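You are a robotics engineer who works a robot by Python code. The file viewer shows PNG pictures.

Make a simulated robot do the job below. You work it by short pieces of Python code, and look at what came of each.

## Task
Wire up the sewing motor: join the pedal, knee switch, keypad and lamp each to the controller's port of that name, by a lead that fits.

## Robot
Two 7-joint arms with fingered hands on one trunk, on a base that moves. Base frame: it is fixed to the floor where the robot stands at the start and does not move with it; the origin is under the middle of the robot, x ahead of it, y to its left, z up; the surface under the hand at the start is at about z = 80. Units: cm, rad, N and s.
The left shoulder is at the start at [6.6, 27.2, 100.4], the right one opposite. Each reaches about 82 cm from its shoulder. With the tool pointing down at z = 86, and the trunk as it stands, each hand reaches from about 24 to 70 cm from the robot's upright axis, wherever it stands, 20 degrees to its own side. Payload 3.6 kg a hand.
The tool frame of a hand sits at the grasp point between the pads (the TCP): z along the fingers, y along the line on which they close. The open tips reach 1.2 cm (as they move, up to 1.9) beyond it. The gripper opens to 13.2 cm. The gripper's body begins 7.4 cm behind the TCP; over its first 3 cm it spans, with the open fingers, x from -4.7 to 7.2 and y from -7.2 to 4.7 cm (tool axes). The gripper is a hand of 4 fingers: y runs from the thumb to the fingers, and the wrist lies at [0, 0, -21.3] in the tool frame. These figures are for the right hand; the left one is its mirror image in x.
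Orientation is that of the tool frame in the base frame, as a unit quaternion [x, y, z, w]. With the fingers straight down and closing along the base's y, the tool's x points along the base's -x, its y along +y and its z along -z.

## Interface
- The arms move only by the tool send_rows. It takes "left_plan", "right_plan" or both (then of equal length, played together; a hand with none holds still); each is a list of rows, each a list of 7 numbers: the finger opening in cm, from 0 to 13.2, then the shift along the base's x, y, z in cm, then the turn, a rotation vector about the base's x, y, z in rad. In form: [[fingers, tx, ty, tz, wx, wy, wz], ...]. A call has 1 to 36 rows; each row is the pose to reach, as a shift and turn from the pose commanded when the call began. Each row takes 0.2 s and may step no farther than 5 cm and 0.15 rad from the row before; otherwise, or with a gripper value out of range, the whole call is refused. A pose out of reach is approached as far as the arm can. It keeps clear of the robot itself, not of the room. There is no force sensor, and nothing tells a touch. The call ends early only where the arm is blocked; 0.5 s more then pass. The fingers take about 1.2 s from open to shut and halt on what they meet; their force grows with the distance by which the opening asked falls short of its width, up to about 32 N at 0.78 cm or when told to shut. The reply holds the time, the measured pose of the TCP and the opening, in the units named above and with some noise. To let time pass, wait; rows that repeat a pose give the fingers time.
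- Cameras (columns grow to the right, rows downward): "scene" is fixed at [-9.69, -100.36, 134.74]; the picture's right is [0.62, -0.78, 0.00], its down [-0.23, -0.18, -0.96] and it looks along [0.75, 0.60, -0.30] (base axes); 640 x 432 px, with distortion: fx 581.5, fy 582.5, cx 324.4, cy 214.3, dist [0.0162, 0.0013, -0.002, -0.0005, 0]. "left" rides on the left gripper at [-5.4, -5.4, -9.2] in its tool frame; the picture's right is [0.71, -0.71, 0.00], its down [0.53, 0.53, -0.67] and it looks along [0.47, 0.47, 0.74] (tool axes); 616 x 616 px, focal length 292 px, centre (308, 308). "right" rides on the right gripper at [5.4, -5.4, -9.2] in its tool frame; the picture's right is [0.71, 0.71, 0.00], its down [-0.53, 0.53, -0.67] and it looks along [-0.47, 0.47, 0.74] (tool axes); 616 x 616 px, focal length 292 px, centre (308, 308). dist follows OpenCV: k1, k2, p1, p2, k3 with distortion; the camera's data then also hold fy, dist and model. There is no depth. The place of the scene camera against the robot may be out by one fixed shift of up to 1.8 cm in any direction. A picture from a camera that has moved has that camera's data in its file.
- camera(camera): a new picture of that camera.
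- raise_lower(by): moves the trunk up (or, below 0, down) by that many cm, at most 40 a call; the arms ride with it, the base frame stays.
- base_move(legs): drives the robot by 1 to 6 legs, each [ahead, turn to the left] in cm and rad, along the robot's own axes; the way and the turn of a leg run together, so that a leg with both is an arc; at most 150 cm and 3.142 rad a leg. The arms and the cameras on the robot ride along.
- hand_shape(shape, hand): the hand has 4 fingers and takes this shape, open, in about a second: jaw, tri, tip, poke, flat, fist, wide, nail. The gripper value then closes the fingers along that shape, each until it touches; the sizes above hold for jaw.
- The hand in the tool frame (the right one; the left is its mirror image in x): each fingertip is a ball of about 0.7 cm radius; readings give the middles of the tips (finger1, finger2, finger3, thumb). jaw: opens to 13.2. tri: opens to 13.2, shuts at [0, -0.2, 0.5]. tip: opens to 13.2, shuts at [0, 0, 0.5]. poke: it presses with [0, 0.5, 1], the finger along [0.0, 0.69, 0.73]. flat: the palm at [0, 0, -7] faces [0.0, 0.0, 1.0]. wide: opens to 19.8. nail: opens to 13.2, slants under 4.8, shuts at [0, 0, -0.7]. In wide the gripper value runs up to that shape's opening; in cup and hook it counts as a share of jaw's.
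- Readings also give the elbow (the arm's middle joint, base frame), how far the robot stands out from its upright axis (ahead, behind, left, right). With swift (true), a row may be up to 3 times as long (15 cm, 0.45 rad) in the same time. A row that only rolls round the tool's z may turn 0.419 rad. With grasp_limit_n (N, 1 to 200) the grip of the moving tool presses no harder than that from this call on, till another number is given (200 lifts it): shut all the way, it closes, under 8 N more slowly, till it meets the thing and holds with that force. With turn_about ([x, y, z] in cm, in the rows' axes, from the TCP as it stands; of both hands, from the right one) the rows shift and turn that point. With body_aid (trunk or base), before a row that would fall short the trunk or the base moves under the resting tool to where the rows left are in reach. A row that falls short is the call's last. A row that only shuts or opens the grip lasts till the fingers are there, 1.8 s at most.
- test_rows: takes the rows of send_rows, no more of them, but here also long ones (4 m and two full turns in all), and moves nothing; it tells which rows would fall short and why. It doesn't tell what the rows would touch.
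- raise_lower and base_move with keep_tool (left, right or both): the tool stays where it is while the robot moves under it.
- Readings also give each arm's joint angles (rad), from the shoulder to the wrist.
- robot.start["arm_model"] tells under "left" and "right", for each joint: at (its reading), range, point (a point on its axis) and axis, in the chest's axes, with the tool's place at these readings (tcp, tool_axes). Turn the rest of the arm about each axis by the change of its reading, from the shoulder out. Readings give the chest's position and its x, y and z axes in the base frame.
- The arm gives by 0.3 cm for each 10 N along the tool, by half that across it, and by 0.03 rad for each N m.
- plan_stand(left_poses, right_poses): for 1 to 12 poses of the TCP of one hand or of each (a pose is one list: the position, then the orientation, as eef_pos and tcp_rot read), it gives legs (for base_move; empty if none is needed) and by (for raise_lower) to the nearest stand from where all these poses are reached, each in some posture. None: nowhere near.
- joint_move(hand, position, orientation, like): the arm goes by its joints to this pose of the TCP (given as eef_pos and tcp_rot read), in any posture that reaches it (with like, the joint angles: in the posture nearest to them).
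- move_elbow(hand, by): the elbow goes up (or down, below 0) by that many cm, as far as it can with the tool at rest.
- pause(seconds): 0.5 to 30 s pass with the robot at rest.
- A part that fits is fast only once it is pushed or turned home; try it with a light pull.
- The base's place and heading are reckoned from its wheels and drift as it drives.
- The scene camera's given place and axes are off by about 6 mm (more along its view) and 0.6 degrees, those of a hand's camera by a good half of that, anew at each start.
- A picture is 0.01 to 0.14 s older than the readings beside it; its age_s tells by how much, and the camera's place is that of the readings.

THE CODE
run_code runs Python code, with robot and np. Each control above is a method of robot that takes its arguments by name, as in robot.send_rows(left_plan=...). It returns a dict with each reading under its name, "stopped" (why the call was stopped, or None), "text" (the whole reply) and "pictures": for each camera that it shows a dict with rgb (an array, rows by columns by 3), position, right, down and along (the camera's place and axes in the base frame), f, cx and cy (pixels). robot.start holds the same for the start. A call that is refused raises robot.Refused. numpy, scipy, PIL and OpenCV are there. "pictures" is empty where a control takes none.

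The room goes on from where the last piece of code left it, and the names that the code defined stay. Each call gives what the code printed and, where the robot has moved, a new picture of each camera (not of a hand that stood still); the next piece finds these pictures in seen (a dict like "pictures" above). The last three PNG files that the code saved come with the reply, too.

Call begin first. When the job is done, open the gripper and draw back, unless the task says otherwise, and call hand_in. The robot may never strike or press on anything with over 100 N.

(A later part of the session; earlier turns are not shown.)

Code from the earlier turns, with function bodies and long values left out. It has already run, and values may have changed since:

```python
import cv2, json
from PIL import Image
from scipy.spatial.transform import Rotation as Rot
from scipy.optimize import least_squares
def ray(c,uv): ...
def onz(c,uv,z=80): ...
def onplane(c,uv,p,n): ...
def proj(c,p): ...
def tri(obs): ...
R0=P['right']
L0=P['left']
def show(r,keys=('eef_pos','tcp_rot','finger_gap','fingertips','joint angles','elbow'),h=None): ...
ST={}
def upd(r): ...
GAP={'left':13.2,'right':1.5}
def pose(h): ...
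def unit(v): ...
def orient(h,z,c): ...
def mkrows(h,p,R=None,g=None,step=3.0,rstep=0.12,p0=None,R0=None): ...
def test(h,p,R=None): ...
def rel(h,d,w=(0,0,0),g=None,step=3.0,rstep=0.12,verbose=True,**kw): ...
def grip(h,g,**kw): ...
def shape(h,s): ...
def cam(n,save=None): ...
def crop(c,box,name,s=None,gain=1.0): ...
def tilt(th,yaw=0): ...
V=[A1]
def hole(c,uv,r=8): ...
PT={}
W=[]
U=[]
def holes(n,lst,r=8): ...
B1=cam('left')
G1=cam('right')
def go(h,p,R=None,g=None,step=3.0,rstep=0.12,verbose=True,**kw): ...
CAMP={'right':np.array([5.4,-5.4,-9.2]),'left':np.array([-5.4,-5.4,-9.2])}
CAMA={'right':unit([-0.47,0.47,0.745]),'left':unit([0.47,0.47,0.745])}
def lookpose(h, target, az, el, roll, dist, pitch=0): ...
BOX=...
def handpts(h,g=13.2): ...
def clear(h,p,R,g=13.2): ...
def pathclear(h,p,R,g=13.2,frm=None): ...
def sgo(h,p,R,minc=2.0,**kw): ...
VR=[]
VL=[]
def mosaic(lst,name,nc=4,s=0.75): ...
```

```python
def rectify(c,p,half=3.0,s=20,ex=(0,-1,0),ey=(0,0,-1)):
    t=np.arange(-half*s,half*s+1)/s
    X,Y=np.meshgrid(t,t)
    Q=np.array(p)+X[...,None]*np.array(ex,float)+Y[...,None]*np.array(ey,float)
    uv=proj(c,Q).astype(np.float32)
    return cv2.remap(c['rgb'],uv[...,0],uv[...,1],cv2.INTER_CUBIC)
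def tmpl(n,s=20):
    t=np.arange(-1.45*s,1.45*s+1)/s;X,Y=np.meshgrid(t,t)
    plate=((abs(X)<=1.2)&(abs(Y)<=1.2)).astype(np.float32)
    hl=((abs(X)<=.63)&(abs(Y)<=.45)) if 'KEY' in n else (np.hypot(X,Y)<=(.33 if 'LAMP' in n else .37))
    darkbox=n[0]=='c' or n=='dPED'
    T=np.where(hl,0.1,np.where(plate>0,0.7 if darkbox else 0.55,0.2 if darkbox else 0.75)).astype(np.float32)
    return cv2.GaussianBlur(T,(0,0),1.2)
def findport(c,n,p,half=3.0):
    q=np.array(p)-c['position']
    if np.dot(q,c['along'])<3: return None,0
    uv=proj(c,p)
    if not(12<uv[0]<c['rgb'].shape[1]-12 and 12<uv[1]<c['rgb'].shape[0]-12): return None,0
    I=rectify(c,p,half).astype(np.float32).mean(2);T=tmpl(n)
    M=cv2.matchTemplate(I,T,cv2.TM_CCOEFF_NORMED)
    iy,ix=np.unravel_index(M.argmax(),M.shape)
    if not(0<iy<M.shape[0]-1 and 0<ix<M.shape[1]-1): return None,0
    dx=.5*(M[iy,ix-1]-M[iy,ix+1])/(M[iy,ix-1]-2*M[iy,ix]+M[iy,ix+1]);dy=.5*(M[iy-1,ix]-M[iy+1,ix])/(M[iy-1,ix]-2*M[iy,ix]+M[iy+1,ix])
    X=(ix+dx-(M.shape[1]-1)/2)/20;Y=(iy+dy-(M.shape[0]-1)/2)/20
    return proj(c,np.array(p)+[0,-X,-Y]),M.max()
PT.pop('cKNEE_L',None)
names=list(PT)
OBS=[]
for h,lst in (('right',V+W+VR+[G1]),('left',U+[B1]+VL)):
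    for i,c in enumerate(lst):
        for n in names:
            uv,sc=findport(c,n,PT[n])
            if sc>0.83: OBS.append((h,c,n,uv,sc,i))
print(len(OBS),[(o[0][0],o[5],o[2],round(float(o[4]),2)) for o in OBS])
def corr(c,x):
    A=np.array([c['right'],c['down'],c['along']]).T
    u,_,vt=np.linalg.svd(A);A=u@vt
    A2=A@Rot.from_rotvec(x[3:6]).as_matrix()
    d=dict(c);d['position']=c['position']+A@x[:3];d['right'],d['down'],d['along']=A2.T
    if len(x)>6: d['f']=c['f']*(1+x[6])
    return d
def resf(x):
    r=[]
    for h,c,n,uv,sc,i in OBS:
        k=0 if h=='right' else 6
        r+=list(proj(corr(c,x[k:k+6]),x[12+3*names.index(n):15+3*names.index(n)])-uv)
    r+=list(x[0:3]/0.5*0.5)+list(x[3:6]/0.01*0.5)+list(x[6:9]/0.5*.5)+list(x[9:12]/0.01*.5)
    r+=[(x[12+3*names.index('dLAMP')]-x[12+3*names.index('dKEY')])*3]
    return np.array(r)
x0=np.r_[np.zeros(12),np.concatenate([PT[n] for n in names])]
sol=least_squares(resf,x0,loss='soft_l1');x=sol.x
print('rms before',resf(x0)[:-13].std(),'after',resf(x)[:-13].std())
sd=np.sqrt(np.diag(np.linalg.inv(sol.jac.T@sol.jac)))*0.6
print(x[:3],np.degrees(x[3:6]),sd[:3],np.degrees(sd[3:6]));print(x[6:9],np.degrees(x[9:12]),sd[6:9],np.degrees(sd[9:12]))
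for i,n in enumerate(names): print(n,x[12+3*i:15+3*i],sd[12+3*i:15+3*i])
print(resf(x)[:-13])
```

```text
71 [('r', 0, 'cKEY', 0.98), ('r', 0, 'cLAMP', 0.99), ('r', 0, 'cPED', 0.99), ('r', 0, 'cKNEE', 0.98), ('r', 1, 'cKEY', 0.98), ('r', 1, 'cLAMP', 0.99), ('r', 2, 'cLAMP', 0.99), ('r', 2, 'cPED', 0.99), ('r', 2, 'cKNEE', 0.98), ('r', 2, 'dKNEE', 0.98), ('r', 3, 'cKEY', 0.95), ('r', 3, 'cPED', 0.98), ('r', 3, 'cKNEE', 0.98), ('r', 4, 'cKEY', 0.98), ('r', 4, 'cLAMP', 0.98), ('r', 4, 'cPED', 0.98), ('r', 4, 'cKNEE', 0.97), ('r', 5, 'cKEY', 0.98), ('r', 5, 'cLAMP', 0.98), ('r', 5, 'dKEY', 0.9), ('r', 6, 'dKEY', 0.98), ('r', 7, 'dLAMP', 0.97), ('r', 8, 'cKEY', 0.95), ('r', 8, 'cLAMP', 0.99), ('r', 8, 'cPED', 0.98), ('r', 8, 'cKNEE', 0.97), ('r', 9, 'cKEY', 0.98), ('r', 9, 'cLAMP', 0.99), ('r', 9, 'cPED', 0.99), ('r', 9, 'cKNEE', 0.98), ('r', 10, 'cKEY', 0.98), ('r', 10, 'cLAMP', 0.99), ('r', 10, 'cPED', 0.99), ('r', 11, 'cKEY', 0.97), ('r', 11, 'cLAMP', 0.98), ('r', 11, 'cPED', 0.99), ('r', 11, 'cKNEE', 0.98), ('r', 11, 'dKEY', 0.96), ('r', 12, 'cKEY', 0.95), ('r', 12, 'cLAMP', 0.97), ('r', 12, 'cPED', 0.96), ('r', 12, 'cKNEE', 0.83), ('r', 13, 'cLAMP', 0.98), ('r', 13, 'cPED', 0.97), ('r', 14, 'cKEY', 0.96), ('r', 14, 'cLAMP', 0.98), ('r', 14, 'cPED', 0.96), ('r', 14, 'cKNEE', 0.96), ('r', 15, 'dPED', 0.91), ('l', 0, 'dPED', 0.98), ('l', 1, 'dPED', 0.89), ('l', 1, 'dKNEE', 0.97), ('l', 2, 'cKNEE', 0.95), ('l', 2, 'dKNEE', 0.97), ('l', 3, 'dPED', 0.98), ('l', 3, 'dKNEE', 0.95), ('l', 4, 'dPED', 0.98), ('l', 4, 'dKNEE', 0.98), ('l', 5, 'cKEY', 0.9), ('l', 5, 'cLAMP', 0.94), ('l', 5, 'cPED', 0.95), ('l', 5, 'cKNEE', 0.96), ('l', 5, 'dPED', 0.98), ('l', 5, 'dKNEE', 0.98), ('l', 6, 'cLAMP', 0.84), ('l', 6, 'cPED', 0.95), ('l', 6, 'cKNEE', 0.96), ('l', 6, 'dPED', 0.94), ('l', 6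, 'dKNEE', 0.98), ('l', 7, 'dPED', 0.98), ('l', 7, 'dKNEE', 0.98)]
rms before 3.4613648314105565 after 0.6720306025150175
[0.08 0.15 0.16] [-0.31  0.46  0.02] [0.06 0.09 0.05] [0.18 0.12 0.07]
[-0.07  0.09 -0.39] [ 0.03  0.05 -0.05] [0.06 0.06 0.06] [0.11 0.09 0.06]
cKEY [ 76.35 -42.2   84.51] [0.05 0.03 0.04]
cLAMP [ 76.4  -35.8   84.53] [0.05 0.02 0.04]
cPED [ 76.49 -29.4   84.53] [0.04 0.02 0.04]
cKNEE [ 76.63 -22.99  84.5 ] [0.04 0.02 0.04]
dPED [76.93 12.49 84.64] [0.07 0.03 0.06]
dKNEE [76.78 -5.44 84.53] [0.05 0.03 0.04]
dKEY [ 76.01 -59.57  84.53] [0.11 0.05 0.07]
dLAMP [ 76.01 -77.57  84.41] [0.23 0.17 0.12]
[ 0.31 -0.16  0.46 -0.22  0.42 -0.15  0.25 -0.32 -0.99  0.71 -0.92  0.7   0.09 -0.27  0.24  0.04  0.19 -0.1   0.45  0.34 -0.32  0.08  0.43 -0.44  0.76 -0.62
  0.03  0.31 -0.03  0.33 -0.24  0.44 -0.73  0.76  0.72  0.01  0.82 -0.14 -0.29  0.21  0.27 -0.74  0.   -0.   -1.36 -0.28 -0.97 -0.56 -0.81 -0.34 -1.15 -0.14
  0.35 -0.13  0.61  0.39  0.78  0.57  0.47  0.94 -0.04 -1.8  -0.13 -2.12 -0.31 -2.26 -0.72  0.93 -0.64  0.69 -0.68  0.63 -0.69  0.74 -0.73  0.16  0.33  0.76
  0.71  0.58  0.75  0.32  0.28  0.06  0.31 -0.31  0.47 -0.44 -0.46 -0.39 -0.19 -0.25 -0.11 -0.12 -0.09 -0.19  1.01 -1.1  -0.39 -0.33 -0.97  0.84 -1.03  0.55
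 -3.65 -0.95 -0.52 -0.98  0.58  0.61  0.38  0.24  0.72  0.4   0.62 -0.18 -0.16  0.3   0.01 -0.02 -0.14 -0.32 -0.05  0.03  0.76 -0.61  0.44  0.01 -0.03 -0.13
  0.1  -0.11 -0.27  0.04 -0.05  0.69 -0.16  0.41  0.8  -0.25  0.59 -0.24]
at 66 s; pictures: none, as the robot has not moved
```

```python
CAL={'right':x[0:6].copy(),'left':x[6:12].copy()}
for i,n in enumerate(names): PT[n]=x[12+3*i:15+3*i].copy()
def cam(n,save=None):
    r=upd(robot.camera(camera=n));c=r['pictures'][n]
    if n in CAL: c=corr(c,CAL[n])
    c['st']=dict(ST);c['name']=n
    if save: Image.fromarray(c['rgb']).save(save+'.png')
    return c
R=orient('right',tilt(45),[1,0,1])
sgo('right',[60,-25,92],R)
for g in (2.7,1.9,1.0,0.0): grip('right',g)
for roll in (0,-45,-90,-135,180,135,90,45):
  for az,el in ((-90,15),(-60,20)):
    p,RR=lookpose('left',[58,-25,92],az,el,roll,26);print(roll,az,p,RR.apply([0,0,1]),'%.1f'%pathclear('left',p,RR),test('left',p,RR).split('\n')[0][:180])
```

```text
right at [ 60.04 -24.93  91.76] err [ 0.04  0.07 -0.24] rot err 0.003 gap 13.15 j [ 2.37  1.15 -2.19  1.94  1.24 -0.78 -2.49]
right gap 2.51 tips [[0.93, -0.07, 0.06], [0.0, 0.99, 0.2], [-0.93, 0.06, 0.1], [0.05, -1.52, 0.16]] None
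right gap 1.76 tips [[1.3, 0.01, 0.38], [0.05, 1.39, 0.37], [-1.31, -0.01, 0.41], [-0.04, -1.48, 0.53]] None
right gap 1.03 tips [[0.94, -0.01, 0.45], [0.03, 1.04, 0.4], [-0.91, 0.02, 0.42], [-0.03, -0.97, 0.36]] None
right gap 0.0 tips [[0.5, 0.01, 0.49], [0.0, 0.53, 0.52], [-0.46, -0.02, 0.44], [0.04, -0.44, 0.58]] None
0 -90 [ 58.   -11.32  95.22] [ 0.   -0.55 -0.84] 7.8 every row is in reach
0 -60 [ 51.33 -13.44  96.41] [ 0.24 -0.41 -0.88] 7.7 every row is in reach
-45 -90 [ 57.7  -11.35  95.35] [-0.47 -0.6  -0.65] 7.1 left hand would fall short: row 4, 5, 6, 7, 8, 9, 10 (row 4: the arm would meet the robot's body; short by 1.2 cm and 0.192 rad; no clear posture reaches the last pose from here; i
-45 -60 [ 51.09 -13.63  96.52] [-0.14 -0.7  -0.7 ] 6.7 left hand would fall short: row 3, 4, 5, 6, 7, 8, 9, 10, 11 (row 3: joint 3, 5 at its end (1 is at the shoulder); short by 1.8 cm and 0.297 rad; another posture of the arm reaches 
-90 -90 [ 57.57 -11.43  95.64] [-0.67 -0.72 -0.19] 2.5 left hand would fall short: row 2, 3, 4, 5, 6, 7, 8, 9, 10 (row 2: joint 3, 5 at its end (1 is at the shoulder); short by 0.7 cm and 0.175 rad; no clear posture reaches the last po
-90 -60 [ 51.03 -13.78  96.81] [-0.23 -0.94 -0.26] 7.3 left hand would fall short: row 2, 3, 4, 5, 6, 7, 8, 9 (row 2: joint 5 at its end (1 is at the shoulder); short by 1.0 cm and 0.105 rad; another posture of the arm reaches the last
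-135 -90 [ 57.7  -11.51  95.93] [-0.47 -0.84  0.26] 2.8 left hand would fall short: row 2, 3, 4, 5, 6, 7, 8 (row 2: joint 5 at its end (1 is at the shoulder); short by 1.8 cm and 0.244 rad; the last pose is in reach with the trunk moved
-135 -60 [ 51.19 -13.81  97.09] [ 0.02 -0.98  0.19] 6.9 left hand would fall short: row 2, 3, 4, 5, 6 (row 2: joint 3, 5 at its end (1 is at the shoulder); short by 1.8 cm and 0.175 rad; another posture of the arm reaches the last pose;
180 -90 [ 58.   -11.54  96.05] [ 0.   -0.89  0.45] 1.0 left hand would fall short: row 2, 3, 4, 5, 6 (row 2: joint 5 at its end (1 is at the shoulder); short by 2.2 cm and 0.227 rad; another posture of the arm reaches the last pose; wi
180 -60 [ 51.47 -13.69  97.21] [ 0.46 -0.8   0.37] 3.8 left hand would fall short: row 2, 3, 4, 5 (row 2: joint 5 at its end (1 is at the shoulder); short by 1.8 cm and 0.105 rad; another posture of the arm reaches the last pose; with 
135 -90 [ 58.3  -11.51  95.93] [ 0.47 -0.84  0.26] 4.9 left hand would fall short: row 2, 3, 4, 5 (row 2: joint 5 at its end (1 is at the shoulder); short by 0.6 cm and 0.052 rad; another posture of the arm reaches the last pose; with 
135 -60 [ 51.71 -13.5   97.09] [ 0.84 -0.51  0.19] 7.6 left hand would fall short: row 4 (row 4: the arm would meet the robot's body; short by 5.2 cm and 0.244 rad; another posture of the arm reaches the last pose; with body_aid the ro
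90 -90 [ 58.43 -11.43  95.64] [ 0.67 -0.72 -0.19] 7.0 every row is in reach
90 -60 [ 51.77 -13.35  96.81] [ 0.93 -0.27 -0.26] 7.4 every row is in reach
45 -90 [ 58.3  -11.35  95.35] [ 0.47 -0.6  -0.65] 7.4 every row is in reach
45 -60 [ 51.61 -13.33  96.52] [ 0.68 -0.23 -0.7 ] 7.5 every row is in reach
at 73 s; pictures: scene, right
```

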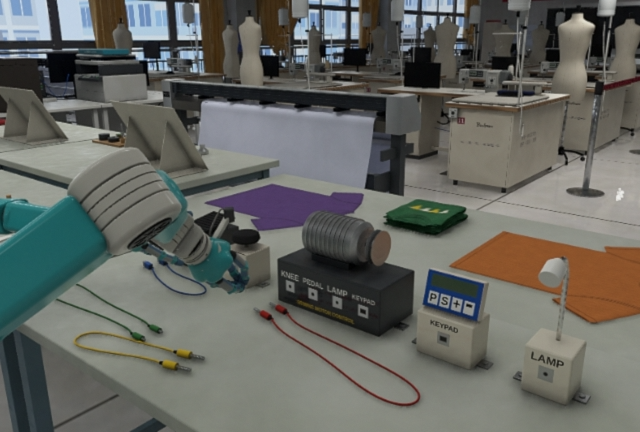

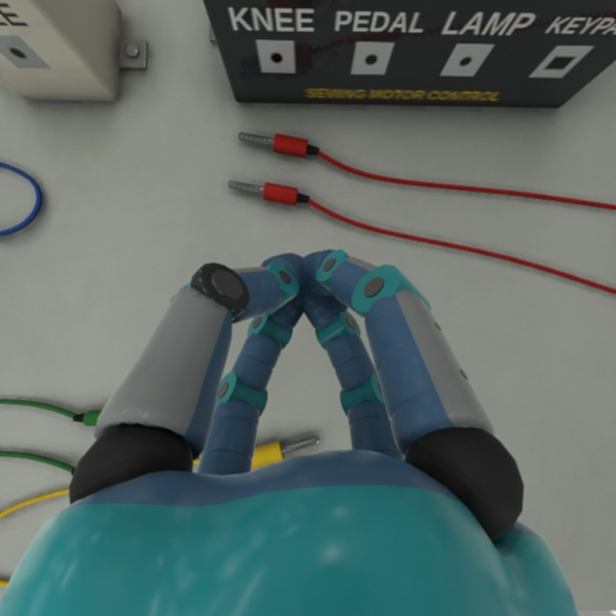

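```python
p,RR=lookpose('left',[58,-25,92],-90,15,45,26)
sgo('left',p,RR)
def wait(s=0.5):
    return upd(robot.pause(seconds=s))
F=[]
for g in (0,2.7,5.0):
    grip('right',g);wait(1.0);print(ST['right_fingertips'],ST['right_finger_gap'])
    F.append(cam('left'))
pr,Rr=pose('right')
ims=[]
for c in F:
    I=rectify(c,pr+[-4,0,3],half=10,s=30,ex=(1,0,0),ey=(0,0,-1))
    for t in c['st']['right_fingertips']:
        q=onplane(c,proj(c,pr+Rr.apply(t)),pr,[0,1,0])-(pr+[-4,0,3])
        cv2.circle(I,(int(300+30*q[0]),int(300-30*q[2])),21,(255,0,0),1)
    ims.append(I)
mosaic(ims,'a',3,1.0)
```

```text
left at [ 58.44 -11.53  95.47] err [ 0.14 -0.18  0.12] rot err 0.007 gap 13.18 j [ 1.52  0.22 -0.6   1.37 -2.23  1.34  1.53]
right gap 0.0 tips [[0.5, 0.01, 0.49], [0.04, 0.52, 0.3], [-0.46, -0.02, 0.44], [0.04, -0.44, 0.58]] None
[[0.5, 0.01, 0.49], [0.04, 0.52, 0.3], [-0.46, -0.02, 0.44], [0.04, -0.44, 0.58]] 0.0
right gap 2.75 tips [[1.99, -0.04, 0.52], [0.05, 2.04, 0.51], [-2.04, 0.02, 0.49], [-0.01, -1.96, 0.42]] None
[[1.99, -0.04, 0.52], [0.05, 2.04, 0.51], [-2.04, 0.02, 0.49], [-0.01, -1.96, 0.42]] 2.82
right gap 5.13 tips [[3.03, 0.0, 0.56], [0.0, 3.21, 0.49], [-3.11, 0.01, 0.49], [-0.04, -3.19, 0.55]] None
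[[3.03, 0.0, 0.56], [0.0, 3.21, 0.49], [-3.11, 0.01, 0.49], [-0.04, -3.19, 0.55]] 5.14
at 81 s; pictures: scene, right, left, a.png
```

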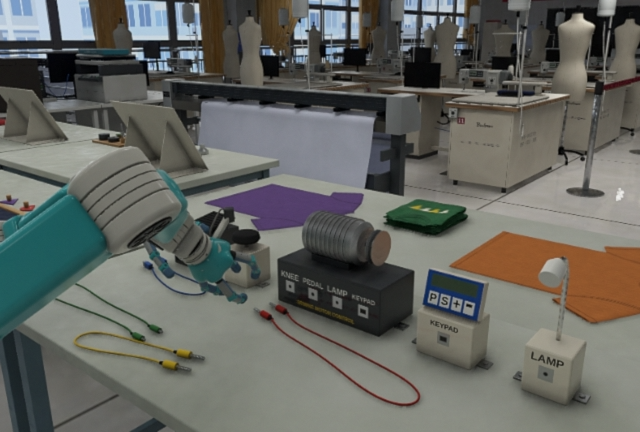

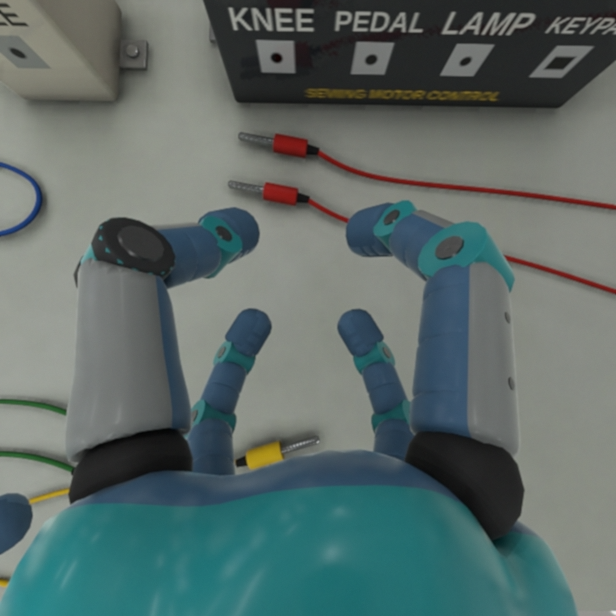

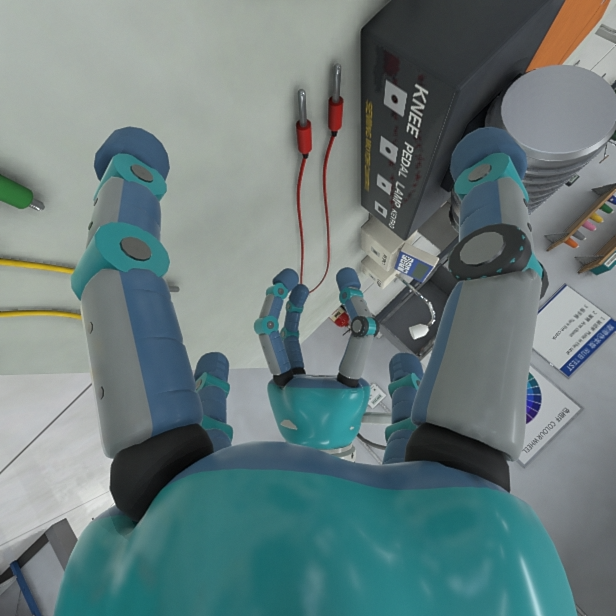

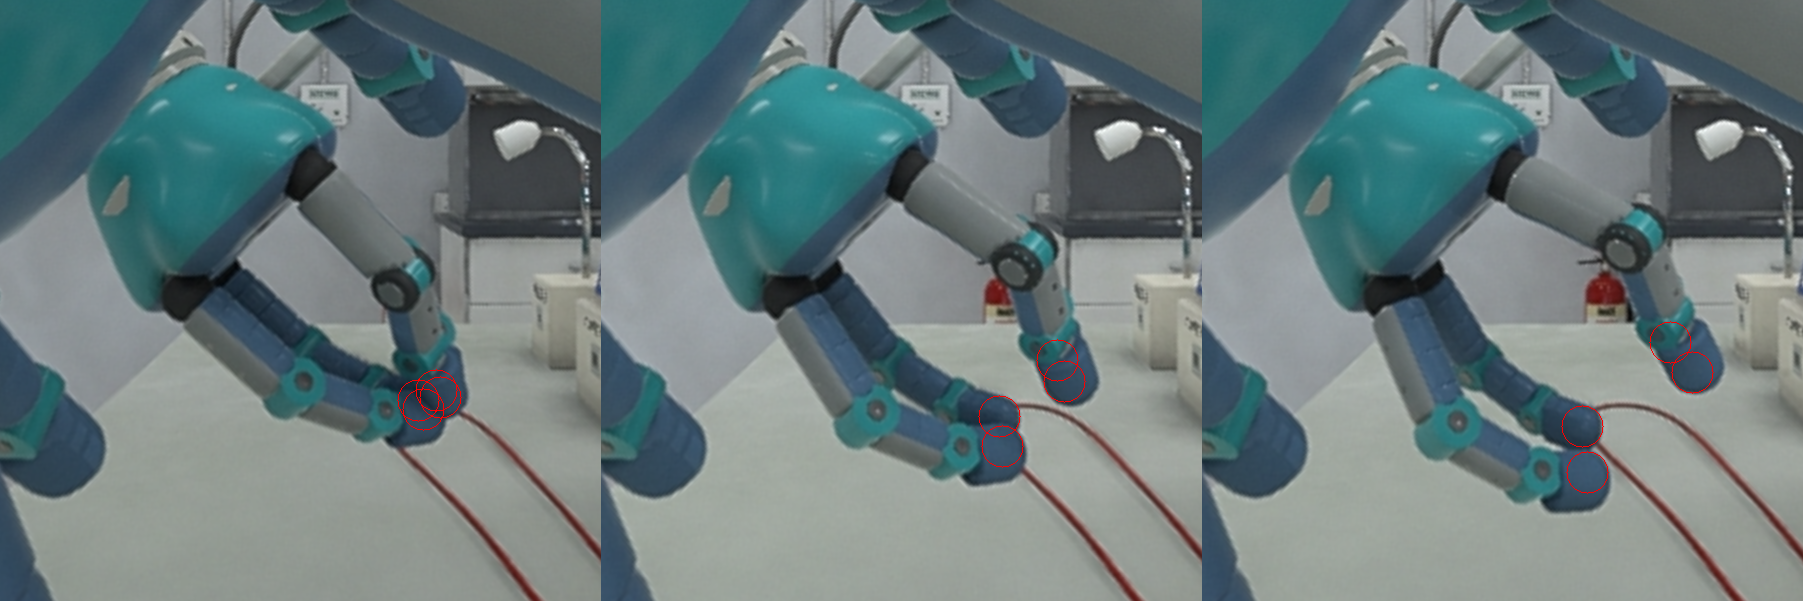

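```python
R0c=corr(R0,CAL['right']);L0c=corr(L0,CAL['left'])
print('edge',onz(R0c,(195,5)),onz(R0c,(436,285)),onz(L0c,(575,0)),onz(L0c,(248,288)))
for z in (10,20,30,40): print(z,onz(R0c,(338,45),z),onz(R0c,(413,157),z),onz(R0c,(372,75),z),onz(R0c,(408,140),z))
print(tri([(R0c,(427,129)),(L0c,(372,183))]),tri([(R0c,(427,129)),(L0c,(407,243))]),tri([(R0c,(392,17)),(L0c,(455,120))]))
crop(R0,(300,0,616,300),'a')
crop(L0,(330,80,616,330),'b')
print(robot.plan_stand(right_poses=[[69.5,-23,82]+list(orient('right',tilt(40,85),[0,1,1]).as_quat())])['text'])
print(robot.plan_stand(right_poses=[[74,-77.6,85.5]+list(orient('right',tilt(40,0),[0,1,0]).as_quat())])['text'])
```

```text
edge [ 36.19 -37.79  80.  ] [36.5  13.42 80.  ] [ 37.02 -19.74  80.  ] [37.86 34.73 80.  ]
10 [ 23.7  -20.91  10.  ] [24.1  20.57 10.  ] [20.78 -8.46 10.  ] [22.46 14.6  10.  ]
20 [ 24.27 -21.49  20.  ] [24.63 16.33 20.  ] [ 21.6  -10.14  20.  ] [23.14 10.89 20.  ]
30 [ 24.84 -22.08  30.  ] [25.16 12.09 30.  ] [ 22.43 -11.83  30.  ] [23.81  7.17 30.  ]
40 [ 25.4  -22.67  40.  ] [25.7   7.85 40.  ] [ 23.25 -13.51  40.  ] [24.49  3.46 40.  ]
(array([17.49, 10.22, 27.8 ]), [array([4.09, 0.07]), array([ 0.12, -3.79])]) (array([19.28,  3.14, 64.02]), [array([38.51, 18.95]), array([ 15.56, -36.29])]) (array([ 12.06, -16.5 ,  23.6 ]), [array([-1.21,  0.21]), array([-0.12,  1.14])])
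legs: [[15.0, 0.0]]
by: 0.0
legs: [[0.0, -0.588], [27.04, 0.0], [0.0, 0.588]]
by: 0.0
at 81 s; pictures: scene, a.png, b.png
```

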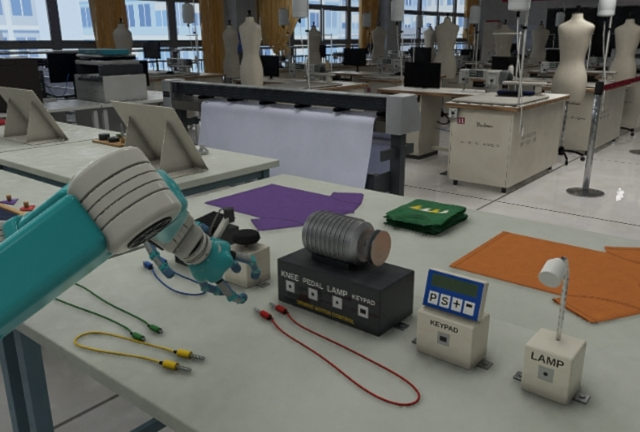

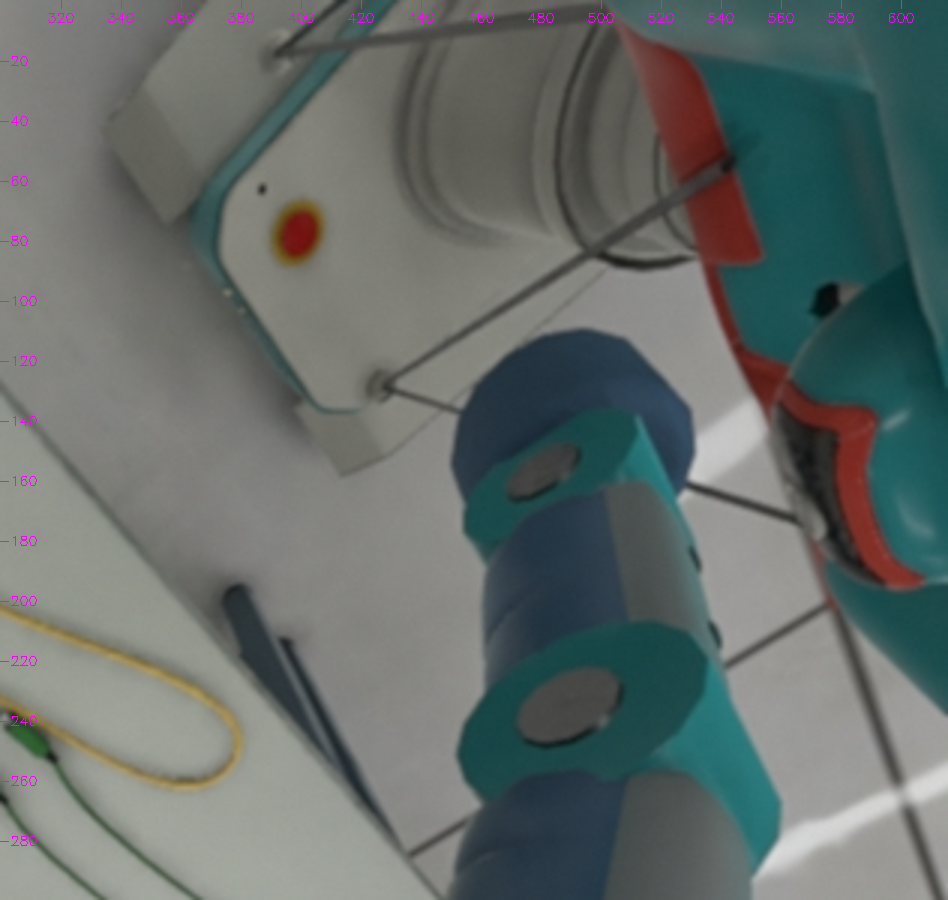

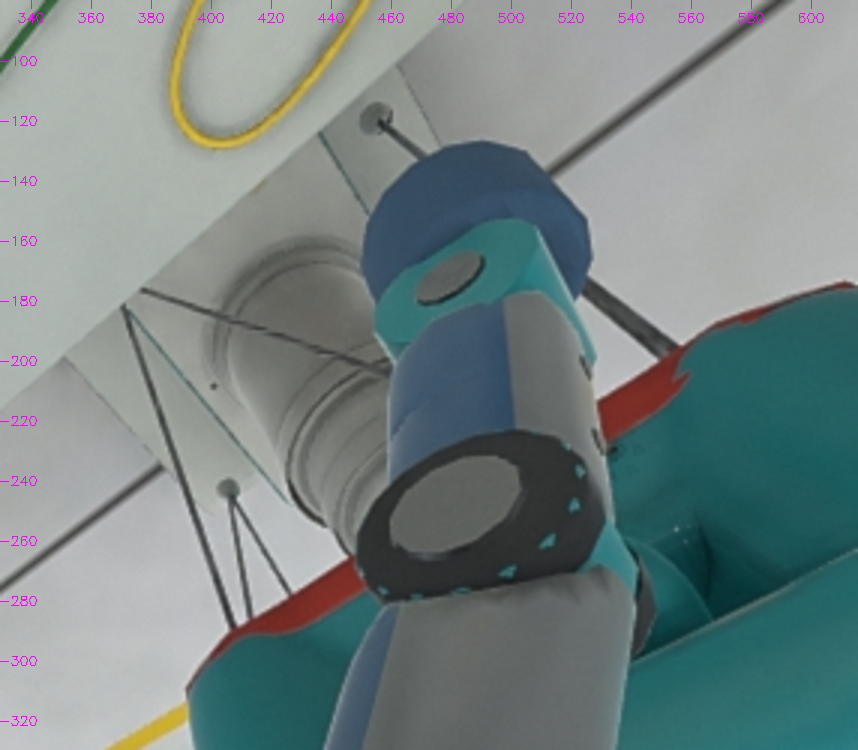

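```python
sgo('left',[50,12,104],orient('left',tilt(35,-20),[0,1,0]))
grip('right',13.2)
sgo('right',[48,-28,102],orient('right',tilt(35),[0,-1,0]))
r=upd(robot.base_move(legs=[[10,0]]));print(r['text'])
```

```text
left at [ 49.89  11.8  103.8 ] err [-0.11 -0.2  -0.2 ] rot err 0.002 gap 13.18 j [ 1.76  0.9  -0.74  1.88 -1.72  1.76  2.05]
right gap 13.19 tips [[7.37, -0.06, 0.47], [0.01, 7.33, 0.51], [-7.32, 0.0, 0.47], [0.02, -7.33, 0.49]] None
right at [ 48.14 -28.01 102.25] err [ 0.14 -0.01  0.25] rot err 0.005 gap 13.19 j [ 2.61  1.48 -1.98  2.09  1.73 -1.21 -1.29]
time: 90.0
left_eef_pos: [60.09, 11.86, 103.82]
left_tcp_rot: [0.87, -0.391, 0.299, -0.022]
left_finger_gap: 13.18
left_shape: jaw
left_fingertips: [[-7.36, 0.08, 0.53], [0.02, 7.29, 0.54], [7.29, -0.06, 0.49], [-0.06, -7.3, 0.55]]
left_joint angles: [1.761, 0.902, -0.745, 1.88, -1.717, 1.759, 2.051]
left_elbow: [44.46, 40.93, 107.19]
right_eef_pos: [58.1, -27.7, 102.16]
right_tcp_rot: [-0.365, 0.882, -0.113, 0.277]
right_finger_gap: 13.19
right_shape: jaw
right_fingertips: [[7.37, -0.06, 0.47], [0.01, 7.33, 0.51], [-7.32, 0.0, 0.47], [0.02, -7.33, 0.49]]
right_joint angles: [2.613, 1.475, -1.983, 2.091, 1.728, -1.211, -1.297]
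right_elbow: [27.2, -50.0, 119.03]
trunk travel left (down, up): [-24.9, 42.6]
robot x, y, heading: [9.95, -0.06, -0.003]
stands out: [56.3, 26.1, 47.9, 57.6]
chest position: [13.11, -0.06, 97.29]
chest axes: [[0.9902, -0.0014, -0.1396], [0.0014, 1.0, 0.0], [0.1396, -0.0002, 0.9902]]
at 90 s; pictures: scene, right, left
```

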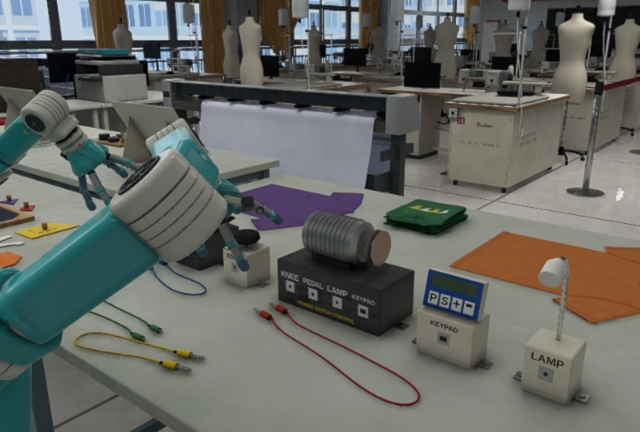

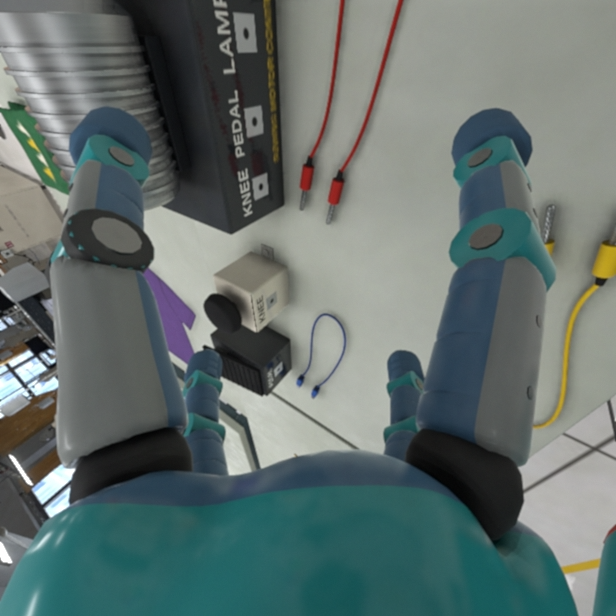

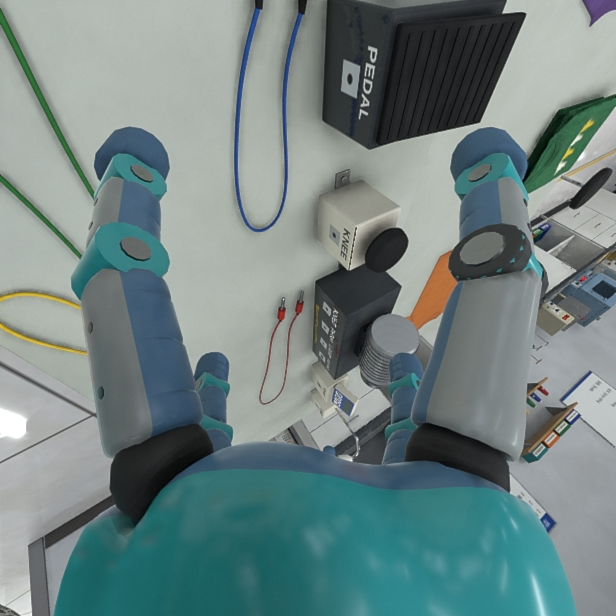

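```python
from scipy.optimize import minimize
PT0={n:p.copy() for n,p in PT.items()}
def reloc(views,yawfix=False,half=3.0,apply=True):
    ob=[]
    for c in views:
        for n in PT:
            uv,sc=findport(c,n,PT[n],half)
            if sc>0.9: ob.append((c,n,uv))
    c0=np.mean([PT[n] for _,n,_ in ob],0)
    def T(x,p): return Rot.from_rotvec([0,0,x[3]]).apply(p-c0)+c0+x[:3]
    def rf(x): return np.r_[np.concatenate([proj(c,T(x,PT[n]))-uv for c,n,uv in ob]),x[3]/(0.0005 if yawfix else 0.02)*.5,x[2]/0.1*.5]
    s=least_squares(rf,np.zeros(4),loss='soft_l1')
    print('reloc',[n for _,n,_ in ob],s.x[:3],'yaw deg %.2f'%np.degrees(s.x[3]),'rms %.2f'%s.fun[:-2].std())
    if apply:
        for n in PT: PT[n]=T(s.x,PT[n])
    return s.x
# plug models: origin at the centre of the body's front face, a along the pin
PL={'jack':dict(L=2.8,r=.75,pl=3.0,pr=.3175),'barrel':dict(L=2.8,r=.575,pl=1.0,pr=.275),'rj':dict(L=2.4,w=.75,h=.65,pl=1.15,pw=.585,ph=.4)}
KIND={'red':'jack','yellow':'jack','green':'barrel','blue':'rj'}
def frame(yaw,pitch=0,roll=0):
    return Rot.from_euler('ZYX',[yaw,-pitch,roll])   # x: plug axis, z: up
def plugpts(kind,part,m=None):
    m=m or PL[kind]
    t=np.linspace(0,2*np.pi,24,endpoint=False)
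    if kind=='rj':
        if part=='body': return np.array([[x,y*m['w'],z*m['h']] for x in (-m['L'],0) for y in (-1,1) for z in (-1,1)])
        return np.array([[x,y*m['pw'],z*m['ph']] for x in (0,m['pl']) for y in (-1,1) for z in (-1,1)])
    if part=='body': return np.vstack([np.c_[np.full(24,x),m['r']*np.cos(t),m['r']*np.sin(t)] for x in (-m['L'],0)])
    r=m['pr']
    return np.vstack([np.c_[np.full(24,x),rr*np.cos(t),rr*np.sin(t)] for x,rr in ((0,r),(m['pl']-r*.7,r),(m['pl']-r*.25,r*.75),(m['pl'],r*.3))])
def hull(c,o,Rp,kind,part,m=None):
    uv=proj(c,np.array(o)+Rp.apply(plugpts(kind,part,m))).astype(np.float32)
    return cv2.convexHull(uv)[:,0]
def cmask(rgb,col):
    f=rgb.astype(np.float32)+4;r,g,b=f[...,0],f[...,1],f[...,2];s=r+g+b
    if col=='red': v=(r-np.maximum(g,b))/s/0.36
    if col=='yellow': v=(np.minimum(r,g)-b)/s/0.28
    if col=='green': v=(g-np.maximum(r,b))/s/0.22
    if col=='blue': v=(b-np.maximum(r,g))/s/0.26
    return np.clip(v,0,1)
def sdf(poly,X,Y):
    d=np.full(X.shape,-1e9);cen=poly.mean(0)
    for p,q in zip(poly,np.roll(poly,-1,0)):
        e=q-p;l=np.hypot(*e)
        if l<1e-4: continue
        n=np.array([e[1],-e[0]])/l
        if np.dot(n,cen-p)>0: n=-n
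        d=np.maximum(d,(X-p[0])*n[0]+(Y-p[1])*n[1])
    return d
def overlay(c,o,Rp,kind,half=60,s=7,cen=None,pts=(),gain=1.0):
    uv=proj(c,o) if cen is None else np.array(cen)
    x0,y0=int(uv[0]-half),int(uv[1]-half)
    a=crop(c,(x0,y0,x0+2*half,y0+2*half),None,s,gain)
    if Rp is not None:
      for part in ('body','pin'):
        H=(hull(c,o,Rp,kind,part)-[x0,y0]+.5)*s
        cv2.polylines(a,[np.round(H).astype(np.int32)],True,(0,255,255),1,cv2.LINE_AA)
    for p in pts:
        q=(proj(c,p)-[x0,y0]+.5)*s;cv2.drawMarker(a,(int(q[0]),int(q[1])),(255,120,0),cv2.MARKER_CROSS,12,1)
    return a
def fitflat(views,col,o,yaw,z=None,freez=False,name='fit',m=None):
    kind=KIND[col];mm=m or PL[kind];z=z or 80+mm.get('r',mm.get('h'))
    o=np.array([o[0],o[1],z]);yaw=np.radians(yaw)
    for blur in (6,3,1.0):
        D=[]
        for c in views:
            H=hull(c,o,frame(yaw),kind,'body',m);x0,y0=np.maximum(H.min(0)-4-2*blur,0).astype(int);x1,y1=np.minimum(H.max(0)+4+2*blur,[c['rgb'].shape[1]-1,c['rgb'].shape[0]-1]).astype(int)
            M=cv2.GaussianBlur(cmask(c['rgb'],col),(0,0),blur*.7)[y0:y1,x0:x1];Y,X=np.mgrid[y0:y1,x0:x1];D.append((c,M,X,Y))
        def rf(v):
            oo=o+[v[0],v[1],v[3] if freez else 0]
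            return np.concatenate([(1/(1+np.exp(np.clip(sdf(hull(c,oo,frame(yaw+v[2]),kind,'body',m),X,Y)/(blur*.55),-30,30)))-M).ravel() for c,M,X,Y in D]+[v[3:]*.1])
        s=least_squares(rf,np.zeros(4),diff_step=None,x_scale=[1,1,.3,1],jac=lambda v:np.array([(rf(v+e*.01)-rf(v-e*.01))/.02 for e in np.eye(4)]).T,max_nfev=15)
        o=o+[s.x[0],s.x[1],s.x[3] if freez else 0];yaw+=s.x[2]
    print(col,'front centre',o,'yaw %.1f'%np.degrees(yaw))
    if name: mosaic([overlay(c,o,frame(yaw),kind,half=60,s=5) for c in views],name,3,1)
    return o,np.degrees(yaw)
def gripR(h,yaw,th,side):
    z=tilt(th,yaw);l=np.array([-np.sin(np.radians(yaw)),np.cos(np.radians(yaw)),0]);f=np.cross(l,z)*-1
    if f[2]<0: f=-f
    return orient(h,z,{'L':l,'R':-l,'T':f,'B':-f}[side]),z,f,l
def griptcp(h,P,yaw,th,side,gap):
    # TCP so that the midpoint of the rear fingertips is at P
    R,z,f,l=gripR(h,yaw,th,side)
    return np.array(P)+f*(gap/2+0.65)/np.sqrt(2)-0.5*z,R
c1=cam('right');c2=cam('left')
grip('right',6.0)
p,R=griptcp('right',[68,-25,88],85,40,'T',6)
print(test('right',p,R),pathclear('right',p,R,6))
p,R=griptcp('right',[68,-25,88],85,40,'L',6)
print(test('right',p,R),pathclear('right',p,R,6))
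reloc([c1,c2])
o,yw=fitflat([c1,c2],'red',[69.5,-22],90)
```

```text
right gap 5.95 tips [[3.75, 0.06, 0.51], [0.01, 3.6, 0.51], [-3.72, 0.02, 0.47], [-0.01, -3.64, 0.5]] None
right hand would fall short: row 6, 7, 8, 9, 10 (row 6: joint 7 at its end (1 is at the shoulder); short by 1.5 cm and 0.244 rad; another posture of the arm reaches the last pose; with body_aid the robot looks for a place from which the rows are in reach)
right fingertips at the last pose, as now bent (base frame): [[71.0, -21.3, 91.5], [70.6, -25.2, 88.2], [65.4, -24.8, 88.1], [65.8, -20.9, 91.4]] 4.234278753961137
every row is in reach
right fingertips at the last pose, as now bent (base frame): [[65.8, -20.8, 91.5], [70.9, -21.3, 91.4], [70.6, -25.3, 88.1], [65.5, -24.8, 88.2]] 4.234278753961137
reloc ['cLAMP', 'cPED', 'cKNEE', 'dKNEE', 'cKNEE', 'dPED', 'dKNEE'] [ 0.12 -0.03 -0.01] yaw deg -0.30 rms 0.44
red front centre [ 69.15 -21.55  80.75] yaw 79.3
at 93 s; pictures: scene, right, fit.png
```

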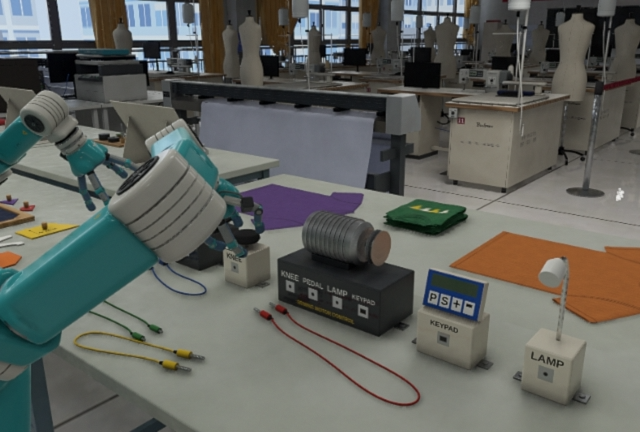

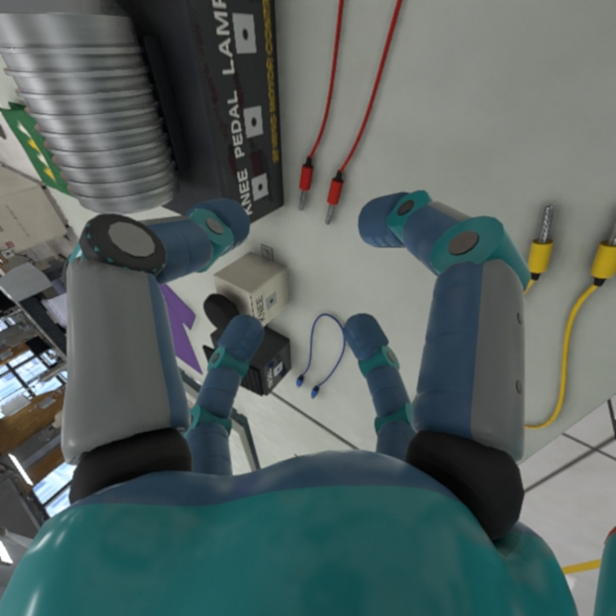

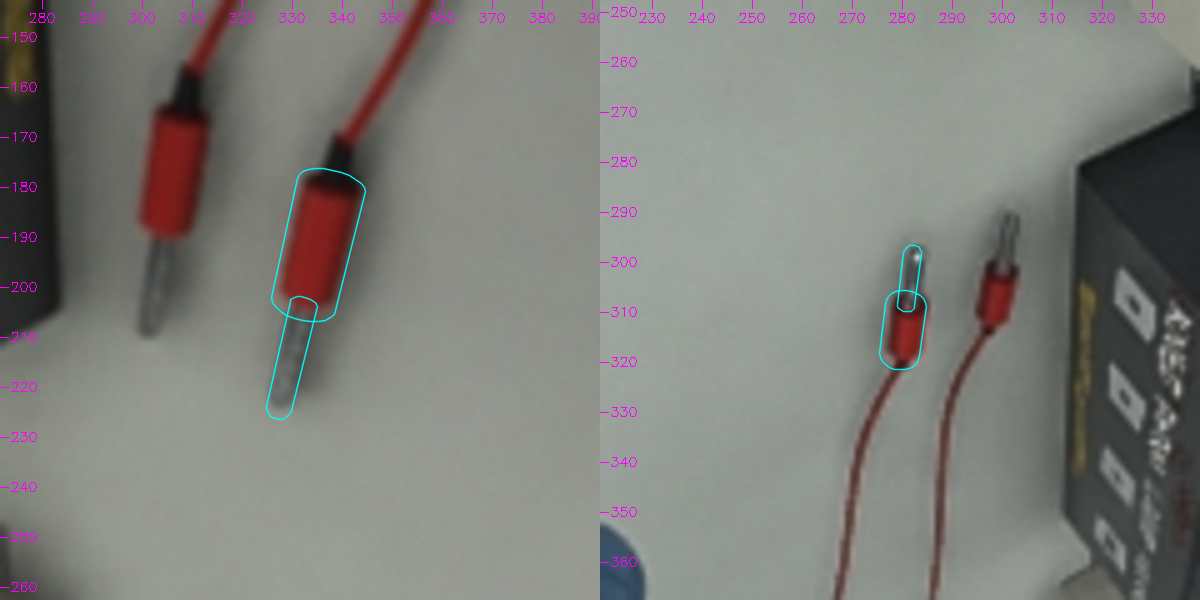

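```python
p,R=griptcp('right',[68.5,-24,85],80,40,'L',6)
sgo('right',p,R,minc=1.0)
c3=cam('right')
o,yw=fitflat([c3],'red',o,80,name=None)
I=rectify(c3,o,half=6,s=80,ex=(0,-1,0),ey=(-1,0,0));Image.fromarray(I).save('a.png')
V3=corr(V[3],CAL['right'])
I=rectify(V3,o,half=6,s=80,ex=(0,-1,0),ey=(-1,0,0));Image.fromarray(I).save('b.png')
G1c=corr(G1,CAL['right'])
I=rectify(G1c,[48,-16,80.6],half=11,s=50,ex=(0,-1,0),ey=(-1,0,0));Image.fromarray(I).save('c.png')
```

```text
right at [ 68.73 -22.46  87.28] err [-0.06 -0.09  0.24] rot err 0.003 gap 5.97 j [ 1.8   1.17 -1.68  1.36  2.53 -1.02 -0.34]
red front centre [ 69.9  -20.72  80.75] yaw 108.9
at 97 s; pictures: scene, right, a.png, b.png, c.png
```

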